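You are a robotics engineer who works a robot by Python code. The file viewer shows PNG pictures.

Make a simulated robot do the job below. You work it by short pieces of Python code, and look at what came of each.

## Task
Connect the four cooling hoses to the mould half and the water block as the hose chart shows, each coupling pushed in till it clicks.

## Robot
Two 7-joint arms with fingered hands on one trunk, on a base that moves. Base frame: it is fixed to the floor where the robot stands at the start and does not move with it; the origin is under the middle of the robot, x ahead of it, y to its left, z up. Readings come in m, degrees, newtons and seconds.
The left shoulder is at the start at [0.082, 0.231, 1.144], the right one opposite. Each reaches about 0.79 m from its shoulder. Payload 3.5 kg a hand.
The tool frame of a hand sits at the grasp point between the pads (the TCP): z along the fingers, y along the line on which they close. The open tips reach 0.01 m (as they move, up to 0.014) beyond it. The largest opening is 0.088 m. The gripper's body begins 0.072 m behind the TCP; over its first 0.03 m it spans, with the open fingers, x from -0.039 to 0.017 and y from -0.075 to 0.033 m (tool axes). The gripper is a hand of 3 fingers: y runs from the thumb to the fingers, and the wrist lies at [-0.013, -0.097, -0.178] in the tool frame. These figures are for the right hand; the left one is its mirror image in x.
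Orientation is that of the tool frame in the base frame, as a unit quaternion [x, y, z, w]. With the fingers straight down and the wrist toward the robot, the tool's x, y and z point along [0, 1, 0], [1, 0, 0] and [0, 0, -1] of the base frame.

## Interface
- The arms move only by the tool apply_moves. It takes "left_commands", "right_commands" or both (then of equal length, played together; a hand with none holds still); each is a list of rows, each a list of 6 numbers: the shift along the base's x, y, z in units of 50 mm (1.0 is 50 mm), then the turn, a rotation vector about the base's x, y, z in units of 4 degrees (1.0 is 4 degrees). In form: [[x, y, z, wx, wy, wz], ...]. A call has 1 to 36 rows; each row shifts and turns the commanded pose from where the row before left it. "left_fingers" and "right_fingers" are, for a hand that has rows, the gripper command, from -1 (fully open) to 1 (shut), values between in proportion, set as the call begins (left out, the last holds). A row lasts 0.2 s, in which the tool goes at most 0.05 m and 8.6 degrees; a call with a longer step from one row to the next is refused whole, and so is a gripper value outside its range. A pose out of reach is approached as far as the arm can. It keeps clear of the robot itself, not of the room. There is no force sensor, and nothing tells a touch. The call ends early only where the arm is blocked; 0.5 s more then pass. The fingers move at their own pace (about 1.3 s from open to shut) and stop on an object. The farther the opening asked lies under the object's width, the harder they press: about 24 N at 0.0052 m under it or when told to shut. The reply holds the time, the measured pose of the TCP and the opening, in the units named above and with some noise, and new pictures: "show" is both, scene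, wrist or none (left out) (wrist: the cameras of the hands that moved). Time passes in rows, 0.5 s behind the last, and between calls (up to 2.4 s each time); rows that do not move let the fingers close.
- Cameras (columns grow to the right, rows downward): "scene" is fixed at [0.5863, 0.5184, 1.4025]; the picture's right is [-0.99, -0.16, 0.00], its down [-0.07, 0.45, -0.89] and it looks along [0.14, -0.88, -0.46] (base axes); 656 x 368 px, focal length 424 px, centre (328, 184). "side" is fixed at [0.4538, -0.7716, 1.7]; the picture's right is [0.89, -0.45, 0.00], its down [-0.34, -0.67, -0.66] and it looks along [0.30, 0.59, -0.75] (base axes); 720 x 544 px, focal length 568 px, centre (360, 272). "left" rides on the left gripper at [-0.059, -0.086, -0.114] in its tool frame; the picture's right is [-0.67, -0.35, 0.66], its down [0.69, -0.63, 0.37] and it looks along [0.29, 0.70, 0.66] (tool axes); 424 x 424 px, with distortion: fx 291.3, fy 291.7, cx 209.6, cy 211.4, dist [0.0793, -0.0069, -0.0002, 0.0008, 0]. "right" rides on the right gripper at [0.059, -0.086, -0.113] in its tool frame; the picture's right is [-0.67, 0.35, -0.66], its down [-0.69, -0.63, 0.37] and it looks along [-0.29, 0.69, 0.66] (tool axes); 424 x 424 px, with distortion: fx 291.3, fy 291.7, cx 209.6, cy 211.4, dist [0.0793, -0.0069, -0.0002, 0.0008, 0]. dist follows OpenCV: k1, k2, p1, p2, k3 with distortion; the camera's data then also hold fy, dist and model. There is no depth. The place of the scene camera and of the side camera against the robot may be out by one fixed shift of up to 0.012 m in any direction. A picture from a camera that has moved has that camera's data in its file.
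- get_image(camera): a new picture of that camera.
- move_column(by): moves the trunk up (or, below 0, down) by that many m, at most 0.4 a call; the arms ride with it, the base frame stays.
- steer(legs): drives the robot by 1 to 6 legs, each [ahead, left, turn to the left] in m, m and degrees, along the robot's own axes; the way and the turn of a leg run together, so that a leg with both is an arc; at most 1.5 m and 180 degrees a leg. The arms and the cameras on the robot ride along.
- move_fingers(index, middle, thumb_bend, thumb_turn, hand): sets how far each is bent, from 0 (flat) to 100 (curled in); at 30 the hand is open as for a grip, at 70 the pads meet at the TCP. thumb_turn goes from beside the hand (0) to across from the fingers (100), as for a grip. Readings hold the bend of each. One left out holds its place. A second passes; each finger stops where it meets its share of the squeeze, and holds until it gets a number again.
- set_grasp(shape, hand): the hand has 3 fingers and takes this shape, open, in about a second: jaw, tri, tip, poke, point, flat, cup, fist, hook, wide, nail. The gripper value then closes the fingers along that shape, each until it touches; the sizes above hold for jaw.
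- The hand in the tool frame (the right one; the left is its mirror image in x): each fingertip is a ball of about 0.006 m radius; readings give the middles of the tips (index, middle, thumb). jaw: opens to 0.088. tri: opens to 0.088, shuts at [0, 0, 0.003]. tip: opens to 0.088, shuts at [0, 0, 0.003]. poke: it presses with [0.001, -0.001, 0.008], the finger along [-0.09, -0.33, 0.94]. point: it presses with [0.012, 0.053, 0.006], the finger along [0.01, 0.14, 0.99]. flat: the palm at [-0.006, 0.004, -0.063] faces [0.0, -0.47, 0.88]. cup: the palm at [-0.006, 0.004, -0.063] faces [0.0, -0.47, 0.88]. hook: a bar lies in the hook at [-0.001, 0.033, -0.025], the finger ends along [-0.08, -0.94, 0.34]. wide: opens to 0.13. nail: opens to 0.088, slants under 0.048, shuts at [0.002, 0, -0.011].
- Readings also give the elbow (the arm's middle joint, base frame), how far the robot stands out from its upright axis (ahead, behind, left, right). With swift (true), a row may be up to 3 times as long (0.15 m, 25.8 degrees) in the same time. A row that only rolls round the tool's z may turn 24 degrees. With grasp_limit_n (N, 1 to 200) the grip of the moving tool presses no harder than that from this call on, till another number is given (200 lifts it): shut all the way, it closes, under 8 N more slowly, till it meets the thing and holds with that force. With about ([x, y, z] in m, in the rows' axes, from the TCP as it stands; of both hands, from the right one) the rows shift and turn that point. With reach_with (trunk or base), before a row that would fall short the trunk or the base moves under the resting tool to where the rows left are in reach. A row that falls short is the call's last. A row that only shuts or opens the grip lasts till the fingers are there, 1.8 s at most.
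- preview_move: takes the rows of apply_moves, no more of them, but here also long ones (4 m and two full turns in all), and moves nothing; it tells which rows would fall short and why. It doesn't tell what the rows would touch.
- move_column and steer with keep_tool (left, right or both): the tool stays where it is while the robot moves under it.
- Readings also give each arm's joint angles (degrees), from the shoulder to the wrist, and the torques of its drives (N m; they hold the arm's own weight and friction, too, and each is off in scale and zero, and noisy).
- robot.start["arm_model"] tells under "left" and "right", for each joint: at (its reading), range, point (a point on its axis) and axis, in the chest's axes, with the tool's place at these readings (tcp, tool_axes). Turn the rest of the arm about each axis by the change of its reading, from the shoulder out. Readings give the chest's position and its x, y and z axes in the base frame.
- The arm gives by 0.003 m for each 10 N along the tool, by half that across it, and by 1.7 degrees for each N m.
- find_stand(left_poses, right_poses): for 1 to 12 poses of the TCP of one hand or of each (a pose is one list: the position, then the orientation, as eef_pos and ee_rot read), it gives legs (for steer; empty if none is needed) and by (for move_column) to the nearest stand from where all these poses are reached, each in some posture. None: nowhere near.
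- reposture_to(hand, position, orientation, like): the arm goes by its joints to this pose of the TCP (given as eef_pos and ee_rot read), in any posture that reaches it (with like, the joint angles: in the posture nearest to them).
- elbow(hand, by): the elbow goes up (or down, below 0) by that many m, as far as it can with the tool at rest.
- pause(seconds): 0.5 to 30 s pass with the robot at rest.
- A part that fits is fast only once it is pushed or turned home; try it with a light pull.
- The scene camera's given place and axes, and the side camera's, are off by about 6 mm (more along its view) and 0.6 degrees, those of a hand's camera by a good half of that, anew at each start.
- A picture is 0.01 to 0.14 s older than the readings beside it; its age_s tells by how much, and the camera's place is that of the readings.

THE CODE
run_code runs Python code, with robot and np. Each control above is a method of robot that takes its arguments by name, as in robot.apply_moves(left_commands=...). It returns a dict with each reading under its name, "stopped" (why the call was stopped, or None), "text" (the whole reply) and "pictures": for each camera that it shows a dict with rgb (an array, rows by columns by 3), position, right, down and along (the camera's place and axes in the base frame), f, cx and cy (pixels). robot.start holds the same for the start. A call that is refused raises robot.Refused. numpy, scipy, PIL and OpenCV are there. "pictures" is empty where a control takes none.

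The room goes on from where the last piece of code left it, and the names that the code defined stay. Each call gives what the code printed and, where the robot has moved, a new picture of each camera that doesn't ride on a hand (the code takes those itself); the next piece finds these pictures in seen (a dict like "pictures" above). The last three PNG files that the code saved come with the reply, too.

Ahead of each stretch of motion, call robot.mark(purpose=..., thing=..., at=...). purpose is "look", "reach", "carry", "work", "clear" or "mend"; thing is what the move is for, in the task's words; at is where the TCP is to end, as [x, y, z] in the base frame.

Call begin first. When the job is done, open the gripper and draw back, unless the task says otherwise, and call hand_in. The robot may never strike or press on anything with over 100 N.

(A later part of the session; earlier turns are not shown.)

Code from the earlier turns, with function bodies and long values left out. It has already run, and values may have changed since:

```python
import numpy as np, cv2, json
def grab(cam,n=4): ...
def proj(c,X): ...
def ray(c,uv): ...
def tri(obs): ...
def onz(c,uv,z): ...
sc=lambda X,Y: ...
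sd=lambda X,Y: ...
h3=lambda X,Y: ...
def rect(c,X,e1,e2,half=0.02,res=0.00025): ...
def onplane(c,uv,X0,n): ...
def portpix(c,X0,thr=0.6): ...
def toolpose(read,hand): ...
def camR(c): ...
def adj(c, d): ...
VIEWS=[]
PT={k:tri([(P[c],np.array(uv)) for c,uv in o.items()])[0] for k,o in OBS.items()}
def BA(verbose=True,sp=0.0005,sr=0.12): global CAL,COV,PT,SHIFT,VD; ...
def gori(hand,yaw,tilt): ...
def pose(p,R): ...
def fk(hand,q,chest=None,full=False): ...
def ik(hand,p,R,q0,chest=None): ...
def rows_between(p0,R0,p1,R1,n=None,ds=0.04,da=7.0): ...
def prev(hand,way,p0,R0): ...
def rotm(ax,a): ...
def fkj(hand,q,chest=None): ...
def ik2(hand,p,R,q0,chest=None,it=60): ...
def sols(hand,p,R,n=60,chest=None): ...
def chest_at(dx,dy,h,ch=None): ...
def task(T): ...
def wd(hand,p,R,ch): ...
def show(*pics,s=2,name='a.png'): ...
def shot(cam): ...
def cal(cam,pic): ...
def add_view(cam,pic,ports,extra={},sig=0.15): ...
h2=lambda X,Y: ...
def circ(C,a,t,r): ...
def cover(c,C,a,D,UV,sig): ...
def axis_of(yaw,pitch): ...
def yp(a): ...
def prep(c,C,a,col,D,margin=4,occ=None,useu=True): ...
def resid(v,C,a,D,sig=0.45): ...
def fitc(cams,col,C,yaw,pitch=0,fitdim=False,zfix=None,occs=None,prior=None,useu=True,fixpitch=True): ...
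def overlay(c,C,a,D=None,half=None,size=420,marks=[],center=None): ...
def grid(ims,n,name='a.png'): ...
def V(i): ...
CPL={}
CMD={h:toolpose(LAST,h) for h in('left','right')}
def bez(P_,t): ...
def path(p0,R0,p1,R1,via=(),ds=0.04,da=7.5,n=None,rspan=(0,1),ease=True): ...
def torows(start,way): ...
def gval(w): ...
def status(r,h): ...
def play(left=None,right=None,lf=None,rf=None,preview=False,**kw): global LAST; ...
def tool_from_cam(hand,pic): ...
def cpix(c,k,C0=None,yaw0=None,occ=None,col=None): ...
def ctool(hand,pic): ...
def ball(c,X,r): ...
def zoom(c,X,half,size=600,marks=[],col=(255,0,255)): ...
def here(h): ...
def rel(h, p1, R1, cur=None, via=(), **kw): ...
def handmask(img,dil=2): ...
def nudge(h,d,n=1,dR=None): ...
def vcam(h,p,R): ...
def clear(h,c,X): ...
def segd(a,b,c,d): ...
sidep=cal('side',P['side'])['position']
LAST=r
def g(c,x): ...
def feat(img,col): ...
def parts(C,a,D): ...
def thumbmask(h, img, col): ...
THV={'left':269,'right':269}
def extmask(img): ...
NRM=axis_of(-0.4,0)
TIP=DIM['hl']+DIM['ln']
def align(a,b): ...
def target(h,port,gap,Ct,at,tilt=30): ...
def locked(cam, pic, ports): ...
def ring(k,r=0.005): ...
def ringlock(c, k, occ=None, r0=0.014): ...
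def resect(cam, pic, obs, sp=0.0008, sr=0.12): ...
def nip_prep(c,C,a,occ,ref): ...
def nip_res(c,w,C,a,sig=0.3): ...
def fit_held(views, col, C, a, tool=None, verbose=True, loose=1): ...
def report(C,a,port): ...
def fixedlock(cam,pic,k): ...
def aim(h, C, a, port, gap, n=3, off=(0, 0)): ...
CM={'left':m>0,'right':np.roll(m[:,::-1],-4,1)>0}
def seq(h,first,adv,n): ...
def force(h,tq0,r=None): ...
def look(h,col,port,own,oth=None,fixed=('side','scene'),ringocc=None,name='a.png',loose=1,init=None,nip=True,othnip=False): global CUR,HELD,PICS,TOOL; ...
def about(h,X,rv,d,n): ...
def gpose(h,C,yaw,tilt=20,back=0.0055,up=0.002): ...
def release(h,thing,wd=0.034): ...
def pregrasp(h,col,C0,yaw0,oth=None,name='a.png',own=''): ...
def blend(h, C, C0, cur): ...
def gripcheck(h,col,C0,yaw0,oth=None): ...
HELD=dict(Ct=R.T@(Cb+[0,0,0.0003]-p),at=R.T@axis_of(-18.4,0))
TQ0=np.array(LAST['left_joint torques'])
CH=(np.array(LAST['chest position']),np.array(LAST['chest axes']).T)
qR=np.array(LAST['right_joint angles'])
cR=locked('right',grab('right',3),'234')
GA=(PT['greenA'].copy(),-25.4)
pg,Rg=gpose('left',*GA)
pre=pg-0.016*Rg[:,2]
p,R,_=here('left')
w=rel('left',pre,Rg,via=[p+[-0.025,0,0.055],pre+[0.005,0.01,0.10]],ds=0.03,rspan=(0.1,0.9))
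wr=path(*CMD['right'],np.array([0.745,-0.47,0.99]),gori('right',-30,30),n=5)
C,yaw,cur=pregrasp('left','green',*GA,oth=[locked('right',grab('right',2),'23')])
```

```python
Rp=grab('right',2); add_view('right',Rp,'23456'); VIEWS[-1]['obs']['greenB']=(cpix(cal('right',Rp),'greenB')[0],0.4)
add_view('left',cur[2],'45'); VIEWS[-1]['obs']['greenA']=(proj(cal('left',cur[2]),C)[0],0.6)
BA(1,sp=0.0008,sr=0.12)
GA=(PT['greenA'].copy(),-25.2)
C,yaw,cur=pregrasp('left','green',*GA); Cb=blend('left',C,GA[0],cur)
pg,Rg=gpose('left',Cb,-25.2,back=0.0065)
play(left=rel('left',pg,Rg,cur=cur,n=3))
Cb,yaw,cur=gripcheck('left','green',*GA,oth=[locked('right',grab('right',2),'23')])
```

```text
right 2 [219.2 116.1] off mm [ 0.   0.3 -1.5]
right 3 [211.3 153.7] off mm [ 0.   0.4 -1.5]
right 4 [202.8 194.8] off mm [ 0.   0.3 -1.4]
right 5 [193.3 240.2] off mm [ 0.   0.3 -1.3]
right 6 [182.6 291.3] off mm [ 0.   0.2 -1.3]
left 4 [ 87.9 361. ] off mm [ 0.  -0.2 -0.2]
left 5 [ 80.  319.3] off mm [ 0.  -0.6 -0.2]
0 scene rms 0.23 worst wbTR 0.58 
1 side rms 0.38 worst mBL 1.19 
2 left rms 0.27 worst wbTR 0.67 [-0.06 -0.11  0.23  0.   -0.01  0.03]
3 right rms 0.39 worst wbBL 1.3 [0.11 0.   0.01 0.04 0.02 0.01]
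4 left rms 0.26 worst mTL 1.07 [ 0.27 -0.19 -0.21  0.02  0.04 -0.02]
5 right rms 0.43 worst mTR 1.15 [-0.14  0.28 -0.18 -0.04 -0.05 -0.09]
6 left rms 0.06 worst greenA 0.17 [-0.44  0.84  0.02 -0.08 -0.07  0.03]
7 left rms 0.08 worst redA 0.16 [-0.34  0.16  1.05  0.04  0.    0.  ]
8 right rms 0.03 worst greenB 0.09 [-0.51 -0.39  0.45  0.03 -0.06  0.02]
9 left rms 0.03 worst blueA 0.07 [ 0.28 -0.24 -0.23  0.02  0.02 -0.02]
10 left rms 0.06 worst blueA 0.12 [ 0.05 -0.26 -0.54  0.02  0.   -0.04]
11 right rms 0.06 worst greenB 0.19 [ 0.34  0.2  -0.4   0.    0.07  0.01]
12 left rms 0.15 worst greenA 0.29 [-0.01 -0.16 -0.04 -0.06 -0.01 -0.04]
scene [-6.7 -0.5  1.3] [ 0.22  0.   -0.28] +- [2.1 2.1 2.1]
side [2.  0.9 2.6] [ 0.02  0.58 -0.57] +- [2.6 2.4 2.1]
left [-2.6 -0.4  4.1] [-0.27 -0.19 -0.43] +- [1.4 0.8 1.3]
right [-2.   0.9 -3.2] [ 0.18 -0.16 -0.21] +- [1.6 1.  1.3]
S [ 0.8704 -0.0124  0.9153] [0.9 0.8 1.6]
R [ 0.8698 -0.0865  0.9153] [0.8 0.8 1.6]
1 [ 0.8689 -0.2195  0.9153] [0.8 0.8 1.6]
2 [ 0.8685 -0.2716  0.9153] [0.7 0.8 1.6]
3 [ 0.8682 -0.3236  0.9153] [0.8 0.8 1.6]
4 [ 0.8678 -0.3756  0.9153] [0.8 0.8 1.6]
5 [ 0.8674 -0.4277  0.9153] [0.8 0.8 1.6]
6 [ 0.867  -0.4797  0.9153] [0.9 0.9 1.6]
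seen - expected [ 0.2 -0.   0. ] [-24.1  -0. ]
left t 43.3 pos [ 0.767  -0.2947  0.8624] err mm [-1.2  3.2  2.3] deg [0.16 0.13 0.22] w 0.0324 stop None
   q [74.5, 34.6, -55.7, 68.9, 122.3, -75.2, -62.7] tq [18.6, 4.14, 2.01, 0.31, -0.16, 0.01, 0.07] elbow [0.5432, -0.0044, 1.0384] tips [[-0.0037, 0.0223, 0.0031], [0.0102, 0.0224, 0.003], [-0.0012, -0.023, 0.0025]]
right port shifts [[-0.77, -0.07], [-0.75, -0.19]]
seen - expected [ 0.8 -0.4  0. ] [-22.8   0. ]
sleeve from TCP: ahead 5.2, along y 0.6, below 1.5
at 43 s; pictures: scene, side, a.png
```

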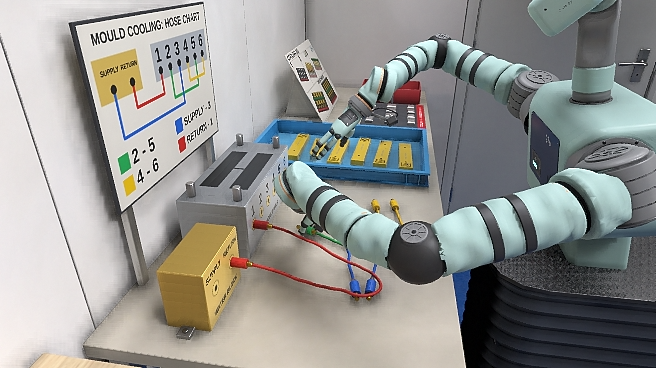

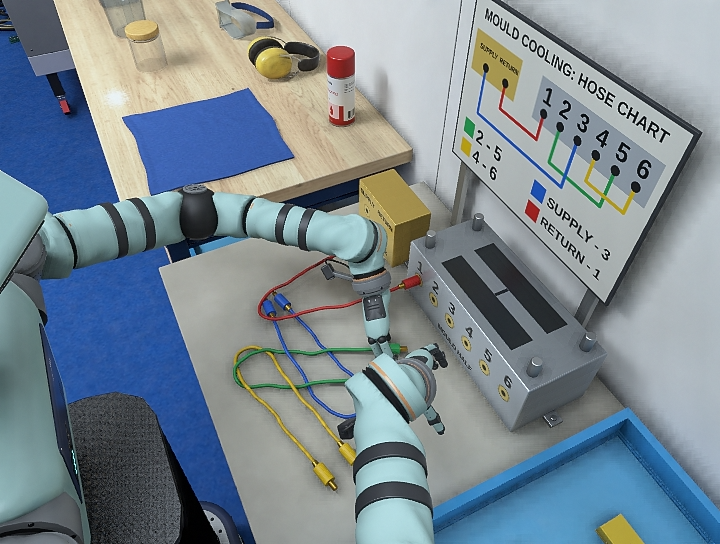

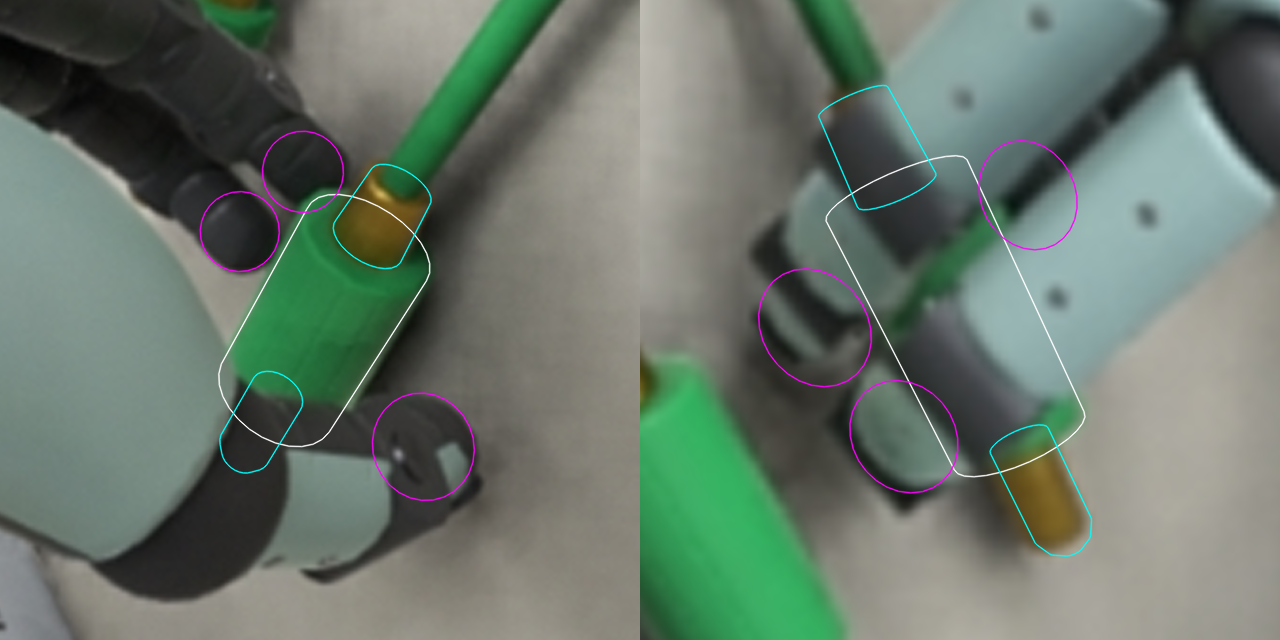

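```python
def close(h,Cb,yaw,cur,back=0.0065,up=0.0018):
    global HELD
    p,R=cur[:2]; a=axis_of(yaw,0); d=Cb-p
    mv=a*np.clip(d@a-back,-0.002,0.002)+R[:,1]*np.clip(d@R[:,1]+0.0005,-0.002,0.002)*0.7+np.array([0,0,np.clip(d[2]+up,-0.001,0.001)])
    w=nudge(h,mv); play(**{h:w+w+w,h[0]+'f':1.0})
    HELD=dict(Ct=R.T@(Cb-p-mv),at=R.T@a); HELD['Ct'][1]=-0.0012; print(HELD)
close('left',Cb,-25.2,cur)
p,R,pic=here('left')
pt,Rt=target('left','2',0.009,tilt=20,**HELD)
robot.mark(purpose='carry',thing='green hose coupling to port 2',at=[float(v) for v in pt])
w=rel('left',pt,Rt,via=[p+[0.003,0,0.035],pt-[0.03,0,0]],ds=0.02,rspan=(0.15,1)); print(len(w)); play(left=w)
def peek(h,port):
    p,R,pic=here(h); o='right' if h=='left' else 'left'; op=shot(o); show(pic,op,name='b.png')
    Ce,ae=p+R@HELD['Ct'],R@HELD['at']; cams=[cal(h,pic),cal(o,op),cal('side',shot('side')),cal('scene',shot('scene'))]
    grid([overlay(x,Ce,ae,size=640,marks=[ring(port),ring(port,0.0132)],center=Ce+0.015*ae) for x in cams],2)
peek('left','2')
```

```text
left t 44.4 pos [ 0.7671 -0.2943  0.8621] err mm [0.4 3.7 1.7] deg [0.16 0.13 0.22] w 0.0138 stop None
   q [74.4, 34.8, -55.7, 69.5, 122.1, -75.1, -62.4] tq [18.84, 5.02, 1.61, 0.41, -0.23, -0.16, 0.11] elbow [0.5424, -0.0008, 1.0378] tips [[-0.0049, 0.0135, 0.0044], [0.0085, 0.0138, 0.0032], [-0.0008, -0.0161, 0.0033]]
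{'Ct': array([ 0.00548765, -0.0012    ,  0.00391854]), 'at': array([0.93933948, 0.00207407, 0.34298255])}
6
left t 46.2 pos [ 0.826  -0.2711  0.9165] err mm [0.5 3.9 1.4] deg [ 0.04 -0.22  0.07] w 0.0134 stop None
   q [81.9, 38.9, -59.4, 68.4, 112.0, -64.1, -40.5] tq [22.56, 4.87, 2.67, 0.55, 0.06, 0.49, 0.13] elbow [0.5452, 0.0053, 1.0821] tips [[-0.0061, 0.0124, 0.0023], [0.0076, 0.0128, 0.0031], [0.0001, -0.0119, 0.0017]]
at 46 s; pictures: scene, side, b.png, a.png
```

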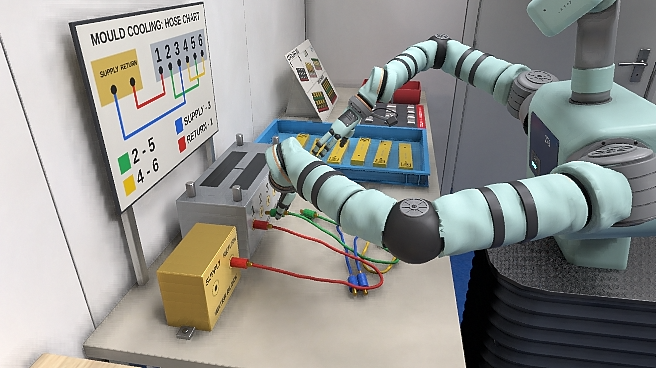

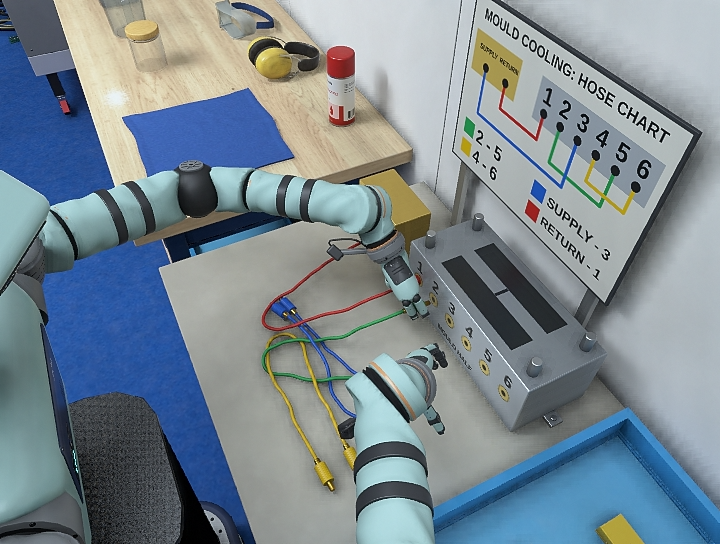

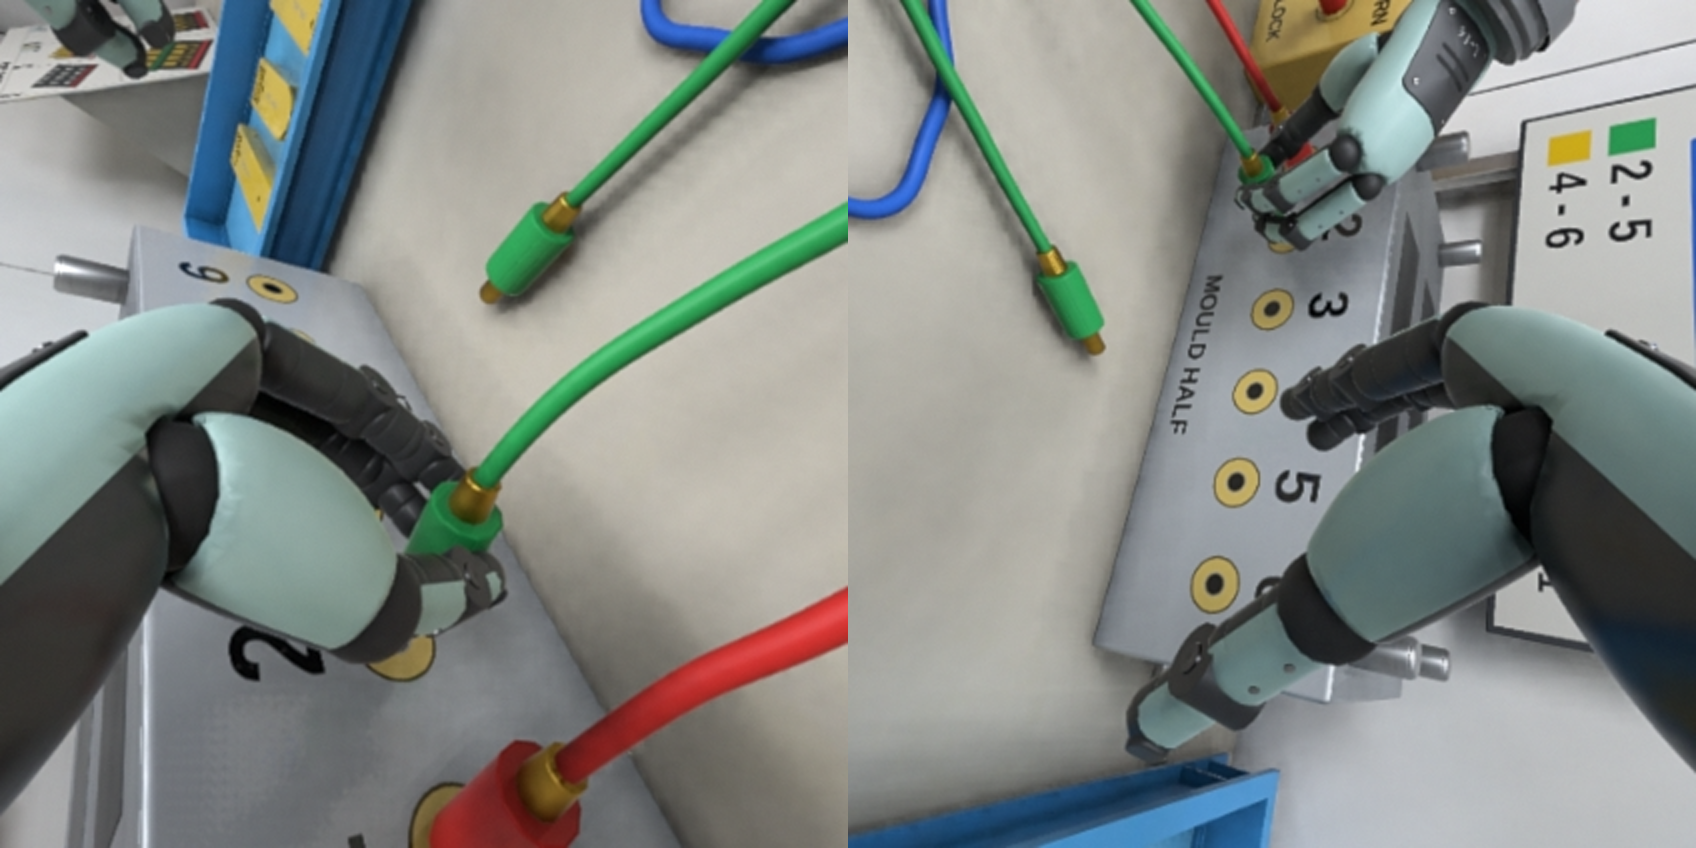

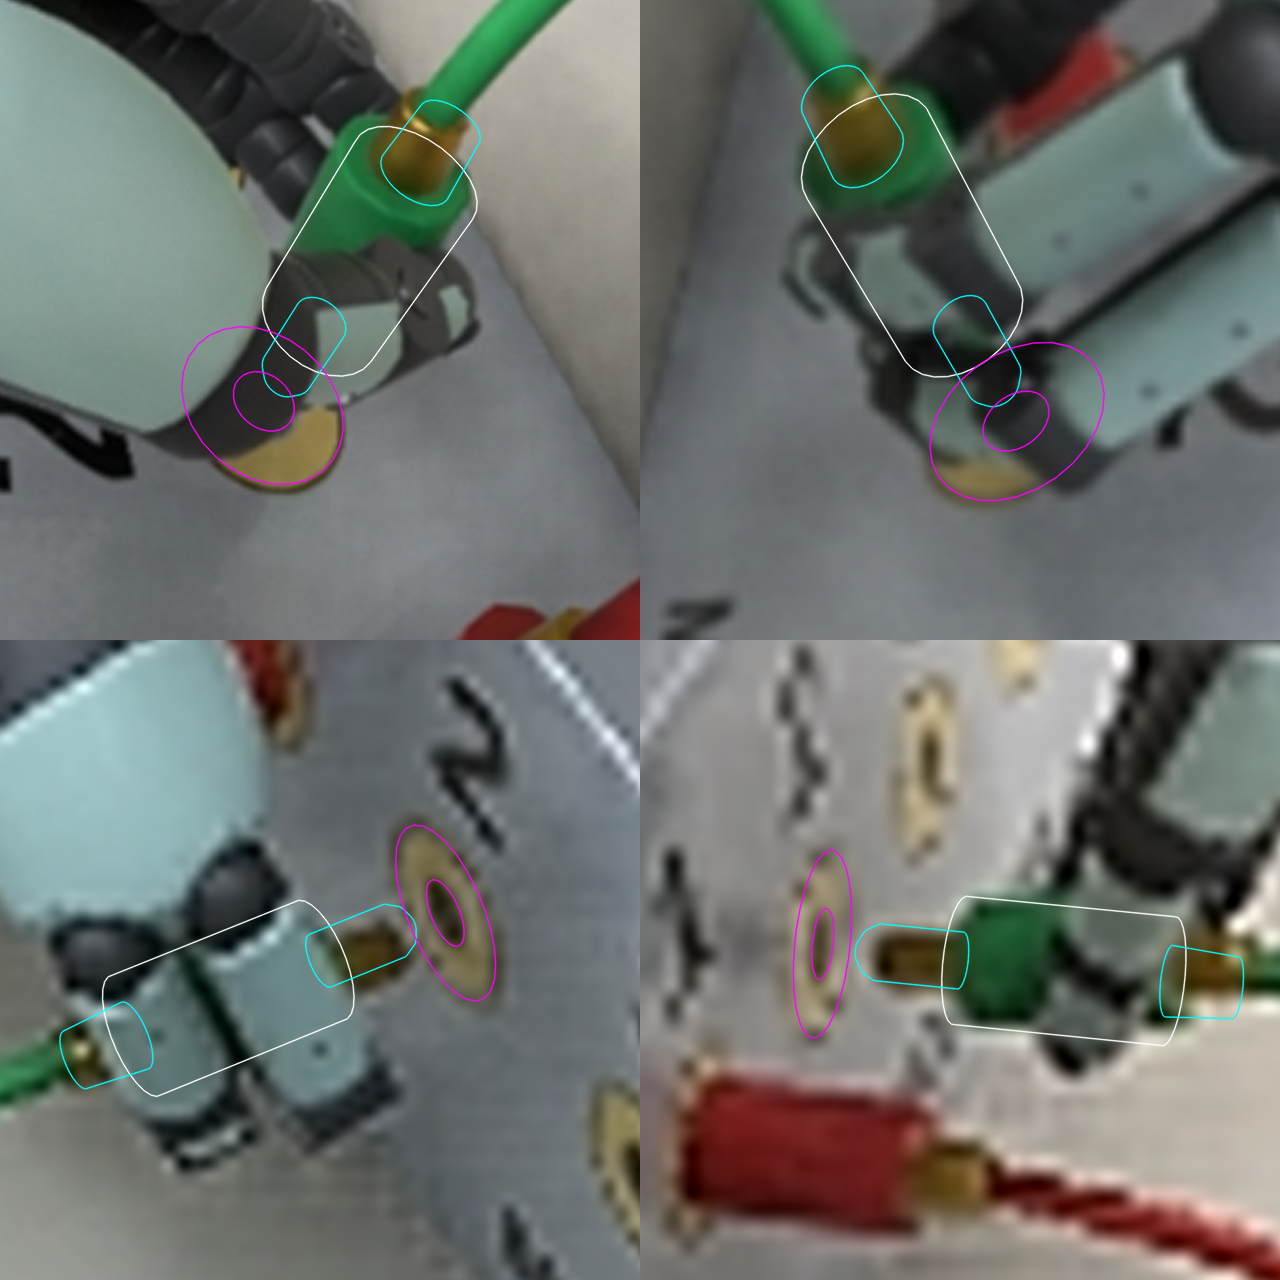

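```python
def tealmask(img):
    I=img.astype(float); R_,G_,B_=I[...,0],I[...,1],I[...,2]
    m=(G_-R_>8)&(B_-R_>2)&(G_-R_<0.3*G_)&(G_-B_<0.14*G_)&(G_>95)
    m=cv2.morphologyEx(m.astype(np.uint8),cv2.MORPH_OPEN,np.ones((3,3),np.uint8))
    return cv2.dilate(m,np.ones((5,5),np.uint8))>0
def thumbmask(h,img,col):
    m=tealmask(img); m[THV[h]:]=True; return m
THV['left']=271
C9,a9=look('left','green','2','6','345',ringocc=CM['left'],othnip=True,init=(HELD['Ct']@here('left')[1].T+here('left')[0]-[0.002,0,0],axis_of(0,-3)))
TQ0=np.array(LAST['left_joint torques'])
```

```text
ring 2 19 [ 0.94  0.71 13.17]
left resect [ 0.22 -0.62  0.48] [ 0.02  0.03 -0.01] res px [ 0.01  0.02  0.   -0.03]
right port shifts [[-0.61, -0.15], [-0.63, -0.17], [-0.59, -0.25]]
shifts px [-0.18 -0.35 -0.    0.05  0.05  0.09 -0.09  0.21] sd [0.23 0.22 0.24 0.38 0.38]
nipple tip from port 2: ahead -7.3 left -1.3 up -1.8 mm; yaw -1.4 pitch -4.0
in tool [ 3.9 -0.   2.5] was [ 5.5 -1.2  3.9] axis [0.909 0.025 0.415] was [0.939 0.002 0.343]
at 46 s; pictures: a.png
```

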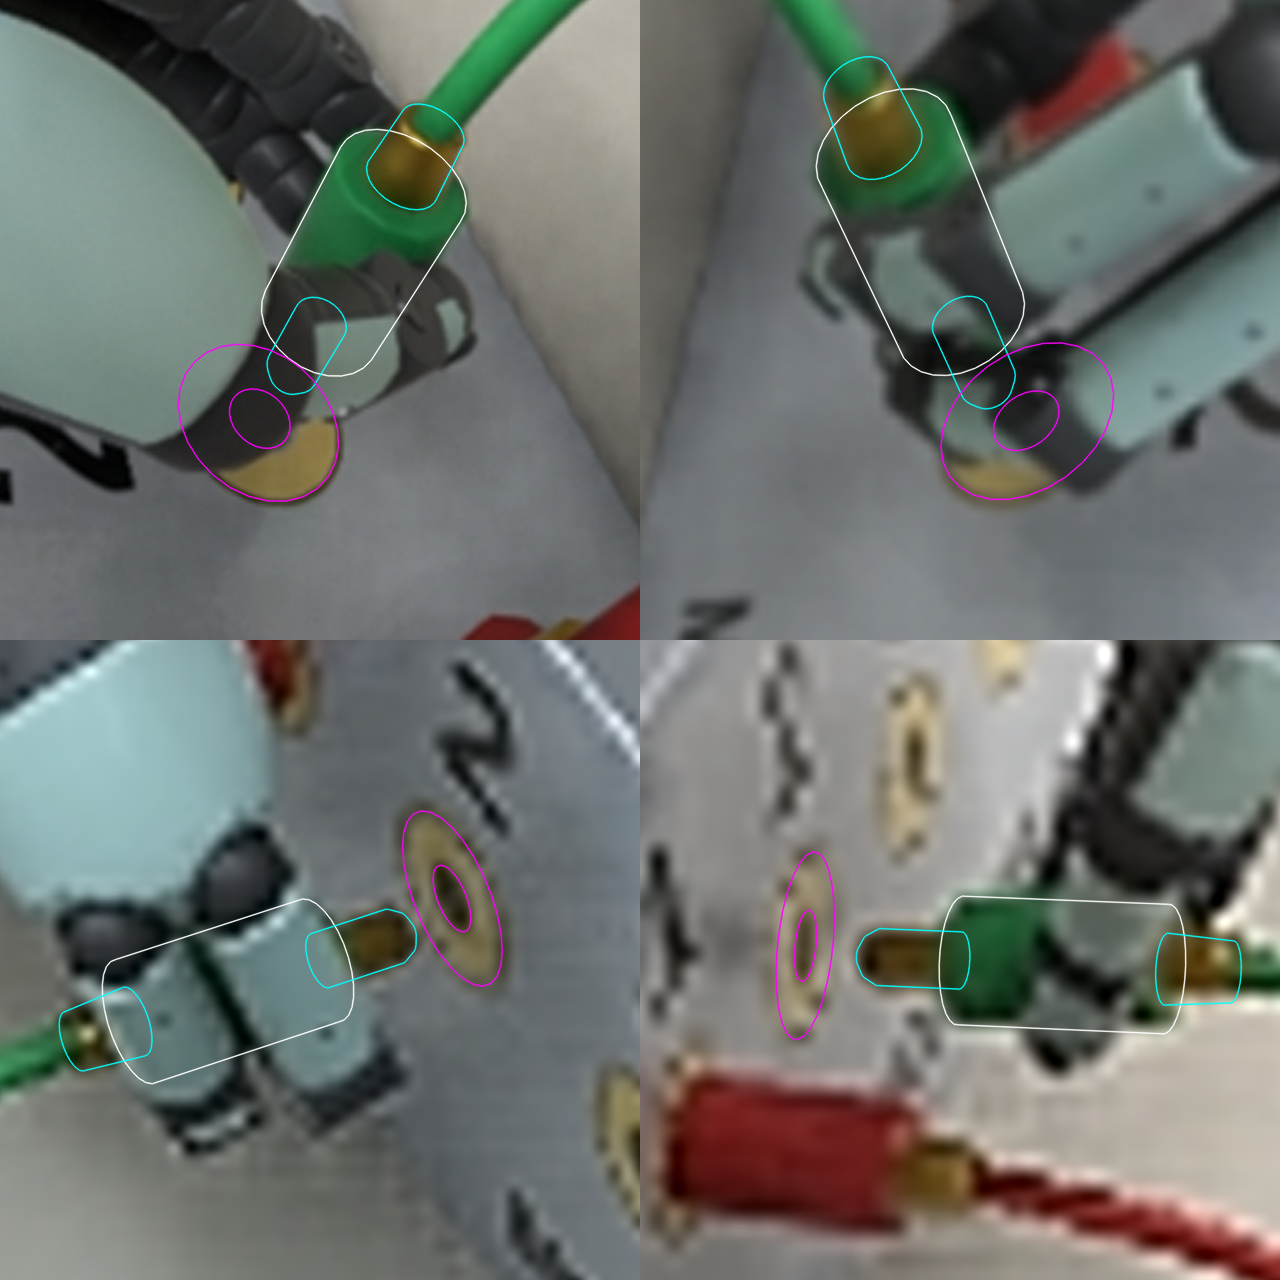

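```python
robot.mark(purpose='work',thing='green hose coupling into port 2',at=[0.849,-0.2716,0.917])
def start(h,C,a,port,k=0.75,depth=0.005,off=(0,0)):
    aa=a*k+NRM*(1-k); aa/=np.linalg.norm(aa); Cq=C+TIP*(a-aa)
    w=aim(h,Cq,aa,port,0.003,n=2,off=off); play(**{h:seq(h,w,0.003+depth,3)}); return force(h,TQ0)
start('left',C9,a9,'2')
C9,a9=look('left','green','2','6','345',othnip=True,nip=False)
```

```text
left t 47.5 pos [ 0.8361 -0.2708  0.9167] err mm [-1.6  3.6  1.7] deg [-0.09  0.31 -0.16] w 0.0134 stop None
   q [81.6, 38.3, -59.1, 67.6, 109.3, -61.8, -41.7] tq [22.35, 3.77, 3.02, 0.36, -0.02, 0.6, 0.16] elbow [0.547, 0.0031, 1.0784] tips [[-0.0061, 0.0124, 0.0023], [0.0076, 0.0128, 0.0031], [0.0001, -0.0119, 0.0017]]
force by hand [ 1.  -1.  -0.5] res [ 0.24  0.69 -0.35  0.21  0.07  0.03 -0.05]
left resect [0.38 0.46 0.21] [-0.06  0.05 -0.  ] res px [0.02 0.03]
right port shifts [[-0.71, -0.12], [-0.71, -0.12], [-0.68, -0.22]]
shifts px [-0.21 -0.12 -0.12  0.13  0.01 -0.   -0.03  0.07] sd [0.27 0.35 0.32 0.68 0.59]
nipple tip from port 2: ahead 2.7 left 1.4 up 1.6 mm; yaw 1.9 pitch 1.0
in tool [ 4.6 -1.7  2.4] was [ 3.9 -0.   2.5] axis [ 0.926 -0.022  0.376] was [0.909 0.025 0.415]
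at 48 s; pictures: scene, side, a.png
```

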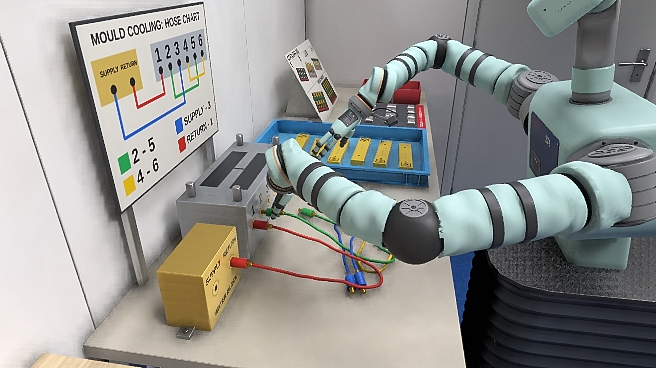

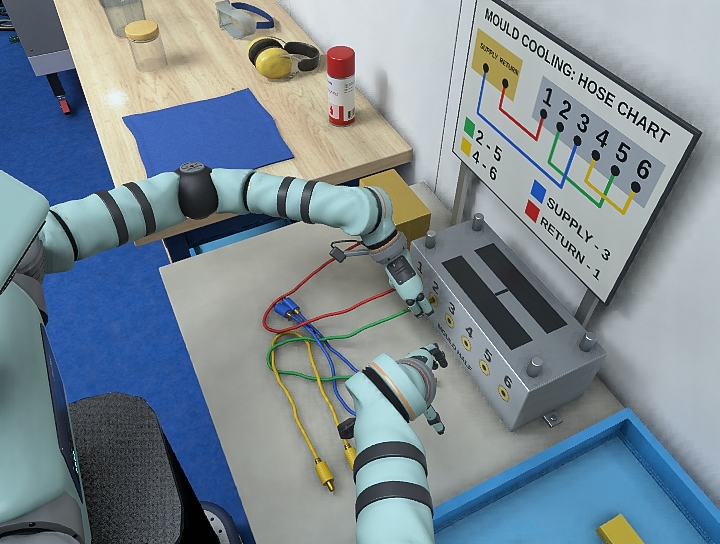

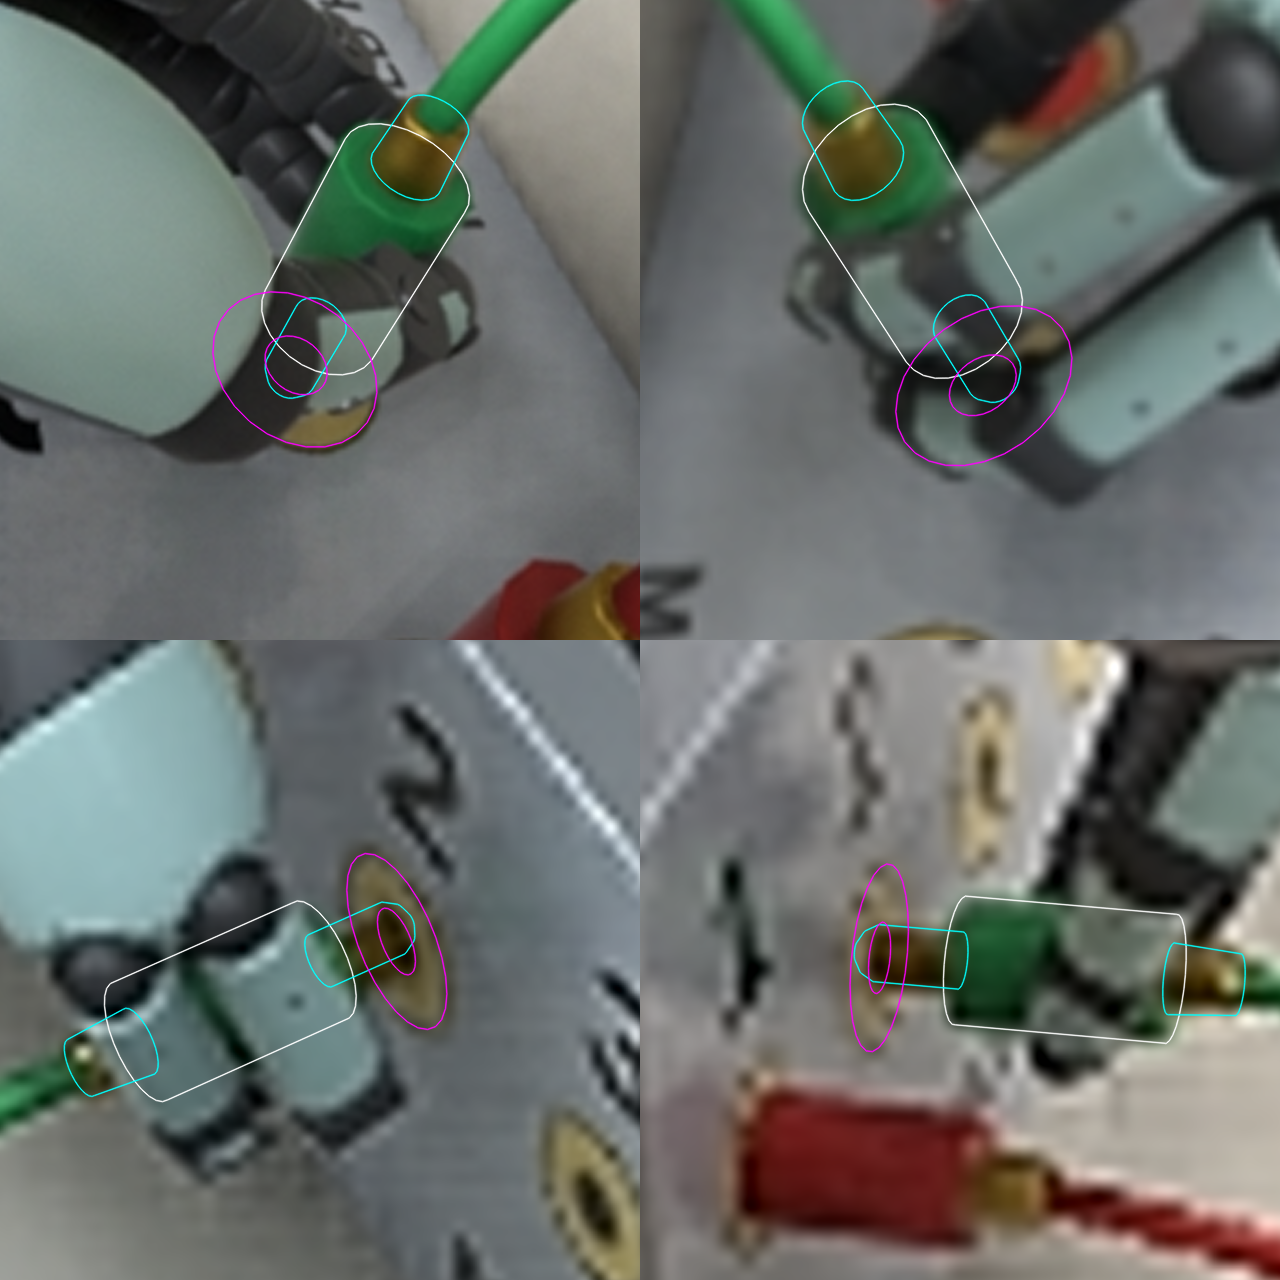

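```python
def press(h,d=0.0215,side=0.0,dz=-0.0015):
    play(**{h:nudge(h,NRM*d+[0,side,dz],7)}); return force(h,TQ0)
press('left',0.0215,0.0004)
C9,a9=look('left','green','2','6','345',othnip=True,nip=False,init=(PT['2']-NRM*0.016,NRM))
```

```text
left t 49.3 pos [ 0.8519 -0.2727  0.9156] err mm [-7.3  1.4  2.1] deg [ 0.03  0.42 -0.72] w 0.0138 stop None
   q [82.7, 34.1, -57.5, 58.5, 112.2, -64.2, -47.6] tq [28.18, 10.31, 4.77, -4.59, -2.48, 2.44, -0.27] elbow [0.5508, -0.0195, 1.0754] tips [[-0.0022, 0.0118, 0.0032], [0.0077, 0.012, 0.0016], [-0.0074, -0.011, 0.0015]]
force by hand [21.4  0.7  1.3] res [-1.71  0.13  0.47  0.63  0.13 -0.13 -0.26]
left resect [0.15 0.01 0.04] [-0.    0.02  0.01] res px [0.01 0.  ]
right port shifts [[0.25, 0.28], [0.3, 0.26], [0.39, 0.08]]
shifts px [ 0.24 -0.02  0.01  0.04 -0.03  0.02 -0.01  0.01] sd [0.24 0.29 0.28 0.57 0.49]
nipple tip from port 2: ahead 10.4 left 0.9 up 0.3 mm; yaw 4.7 pitch 2.0
in tool [-2.1 -0.1 -0. ] was [ 4.6 -1.7  2.4] axis [ 0.931 -0.08   0.357] was [ 0.926 -0.022  0.376]
at 49 s; pictures: scene, side, a.png
```

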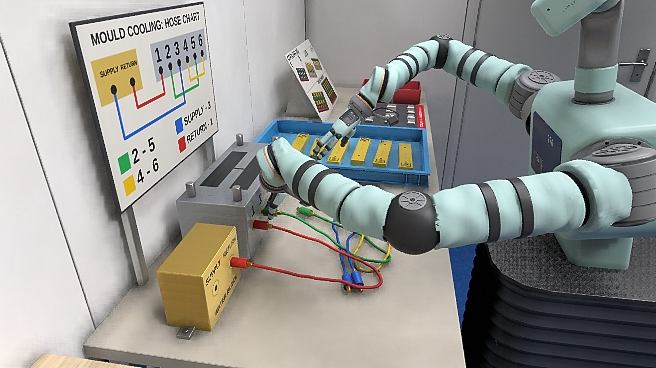

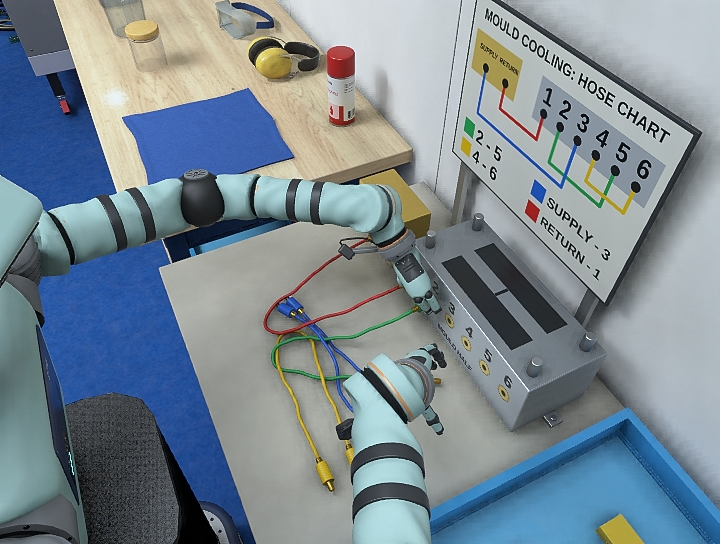

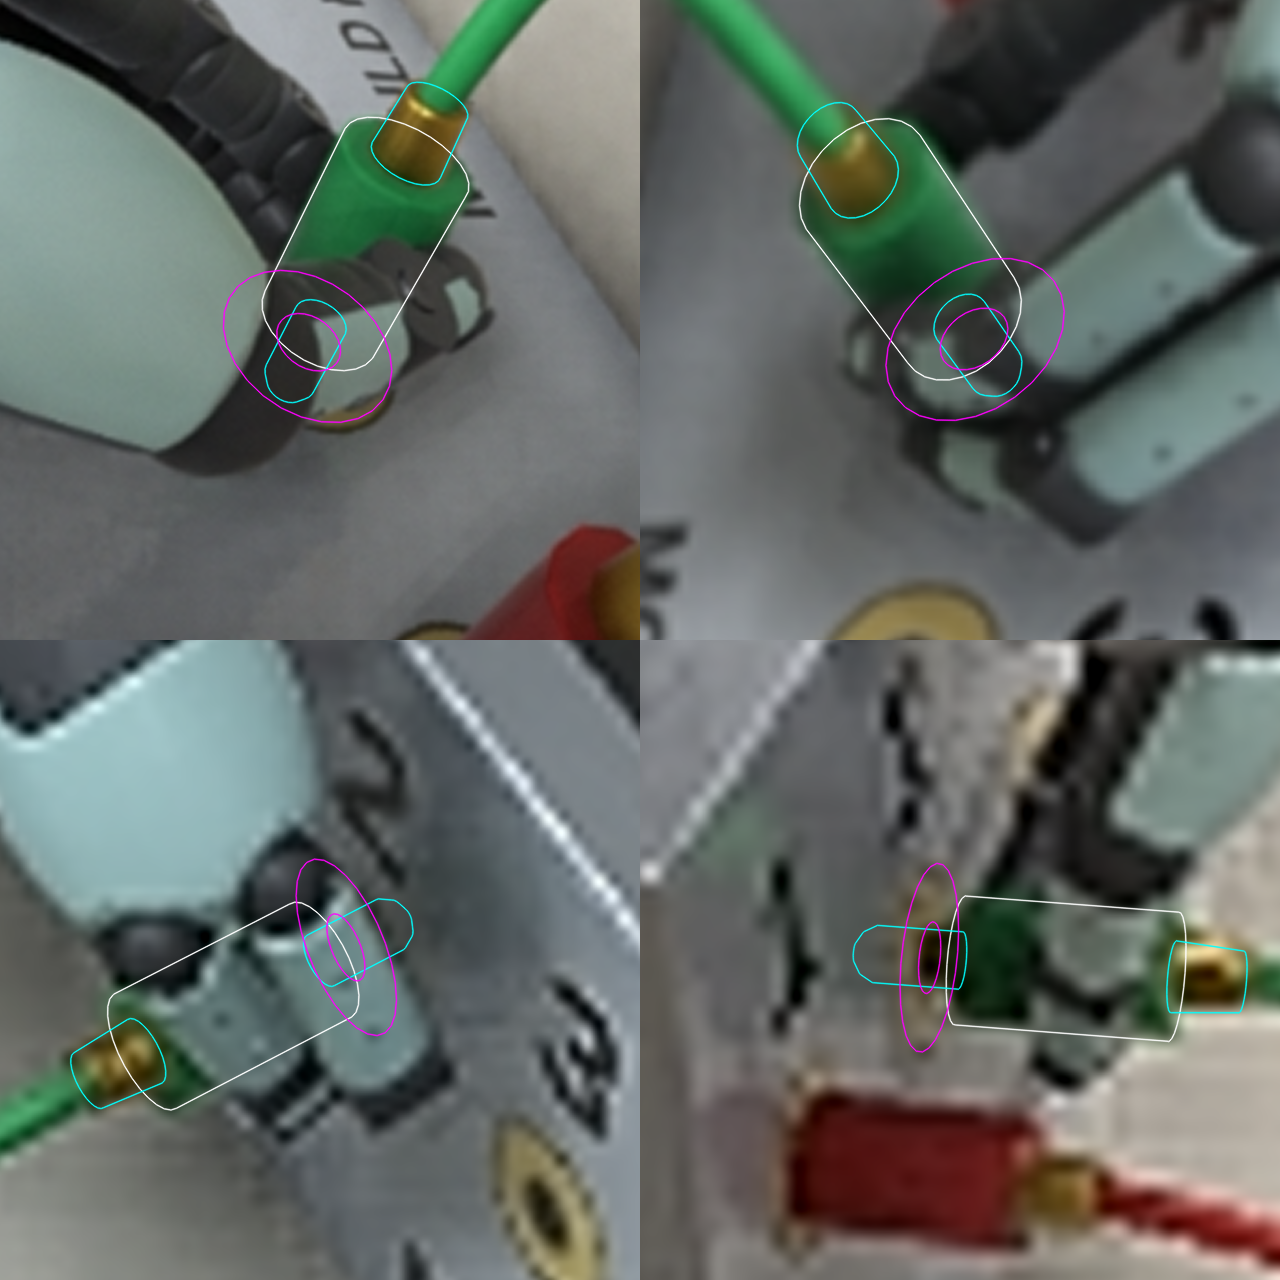

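```python
play(left=about('left',PT['2'],[0,0,-3],NRM*0.003+[0,0.0008,0.0003],3)); force('left',TQ0)
C9,a9=look('left','green','2','6','345',othnip=True,nip=False,init=CUR)
```

```text
left t 50.2 pos [ 0.8536 -0.273   0.915 ] err mm [-8.6 -0.6  1.2] deg [-0.11  0.17 -0.44] w 0.0137 stop None
   q [82.7, 33.0, -56.0, 55.6, 114.7, -66.4, -52.4] tq [28.58, 9.93, 4.67, -4.04, -2.48, 2.77, -0.26] elbow [0.5537, -0.024, 1.0753] tips [[-0.0022, 0.0118, 0.0032], [0.0077, 0.012, 0.0016], [-0.009, -0.0108, 0.0017]]
force by hand [22.4 -0.4  1. ] res [-1.92  0.05  0.59  0.44  0.27 -0.17 -0.3 ]
left resect [-0.08  1.09  0.23] [-0.13 -0.   -0.03] res px [-0.01  0.06]
right port shifts [[0.37, 0.19], [0.4, 0.24], [0.49, 0.07]]
shifts px [ 0.48  0.74  0.03  0.03 -0.06  0.04  0.1  -0.09] sd [0.27 0.31 0.28 0.54 0.46]
nipple tip from port 2: ahead 10.2 left -0.0 up 0.8 mm; yaw 4.2 pitch 2.3
in tool [-3.1  0.3 -0.5] was [-2.1 -0.1 -0. ] axis [ 0.927 -0.12   0.355] was [ 0.931 -0.08   0.357]
at 50 s; pictures: scene, side, a.png
```

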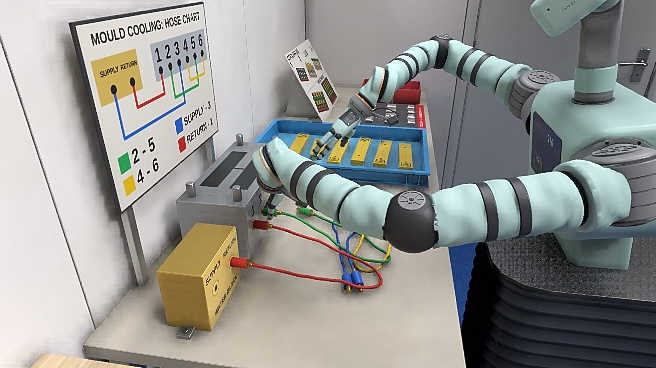

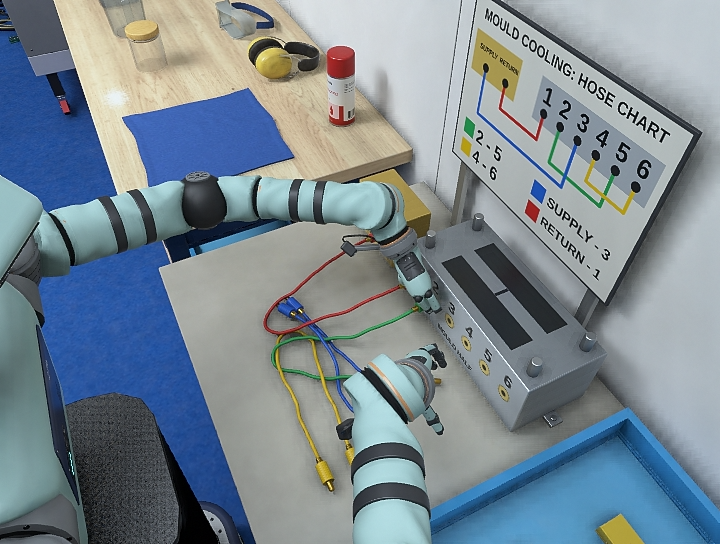

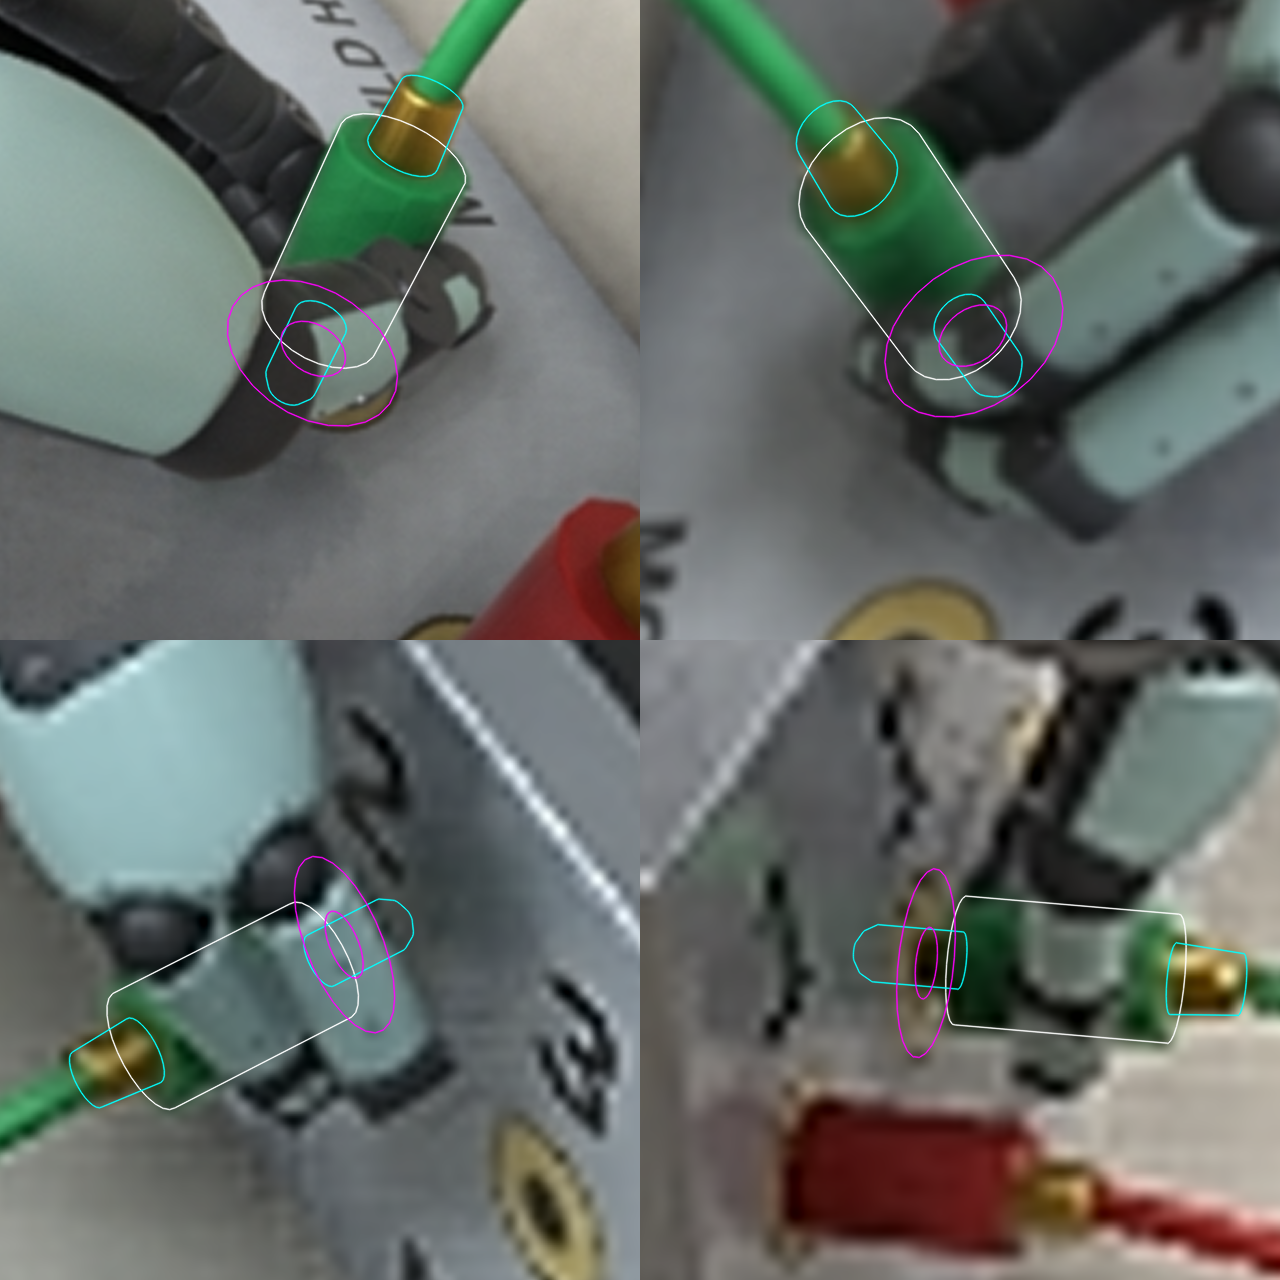

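```python
robot.mark(purpose='mend',thing='green hose coupling in port 2: grip anew further back',at=[0.836,-0.2716,0.917])
p,R,pic=here('left'); pc,Rc=CMD['left']
OFF=np.array([-0.0012,0.0030,0.0014])   # measured minus commanded, unloaded, in this region
Rn=gori('left',-0.4,25); Cexp=PT['2']-NRM*(TIP-0.0095); pn=Cexp-NRM*0.012+[0,0,0.0015]
print(p,pc,pn)
w=[(pc-NRM*0.008,Rc)]; play(left=w)
force('left',TQ0)
w=path(*CMD['left'],pn-OFF,Rn,n=2); play(left=[CMD['left']]*2+w,lf=gval(0.026))
p,R,pic=here('left'); print('to go',((pn-p)*1e3).round(1))
THV['left']=278
C9,a9=look('left','green','2','6','345',othnip=True,nip=False,init=CUR)
```

```text
[ 0.85216598 -0.27356188  0.91570872] [ 0.8621779  -0.27241386  0.913843  ] [ 0.83621853 -0.27134653  0.91681292]
left t 50.8 pos [ 0.8519 -0.273   0.9153] err mm [-2.3 -0.6  1.5] deg [ 0.01  0.28 -0.42] w 0.0134 stop None
   q [82.3, 34.1, -56.2, 58.0, 114.1, -66.0, -50.9] tq [23.25, 7.89, 2.73, -2.45, -1.41, 1.07, -0.02] elbow [0.5516, -0.0158, 1.0738] tips [[-0.0007, 0.0118, 0.0033], [0.0095, 0.012, 0.0018], [-0.0083, -0.0115, 0.0018]]
force by hand [ 9.8  1.6 -1.8] res [-0.56  0.01  0.18  0.32  0.09 -0.09 -0.16]
left t 52.9 pos [ 0.8378 -0.2691  0.916 ] err mm [0.4 5.2 0.6] deg [ 0.21  0.4  -0.02] w 0.0271 stop None
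   q [81.0, 38.4, -58.3, 68.5, 107.8, -61.6, -42.5] tq [21.77, 3.73, 2.5, 0.58, 0.11, 0.23, 0.06] elbow [0.5484, 0.0057, 1.0742] tips [[-0.0053, 0.0179, 0.0024], [0.0085, 0.0189, 0.0029], [0.0002, -0.019, 0.0015]]
to go [-1.3  0.2  0.7]
left resect [-0.38 -0.04 -0.1 ] [ 0.01 -0.05 -0.01] res px [-0.02 -0.  ]
right port shifts [[-0.81, -1.77], [-0.82, -1.78], [-0.8, -1.92]]
shifts px [ 0.25 -0.31 -0.07  0.03  0.04 -0.01 -0.1  -0.03] sd [0.27 0.32 0.3  0.62 0.57]
nipple tip from port 2: ahead 9.9 left 1.6 up 1.7 mm; yaw 2.1 pitch 4.0
in tool [ 9.7 -0.7  5.6] was [-3.1  0.3 -0.5] axis [ 0.935 -0.038  0.353] was [ 0.927 -0.12   0.355]
at 53 s; pictures: scene, side, a.png
```

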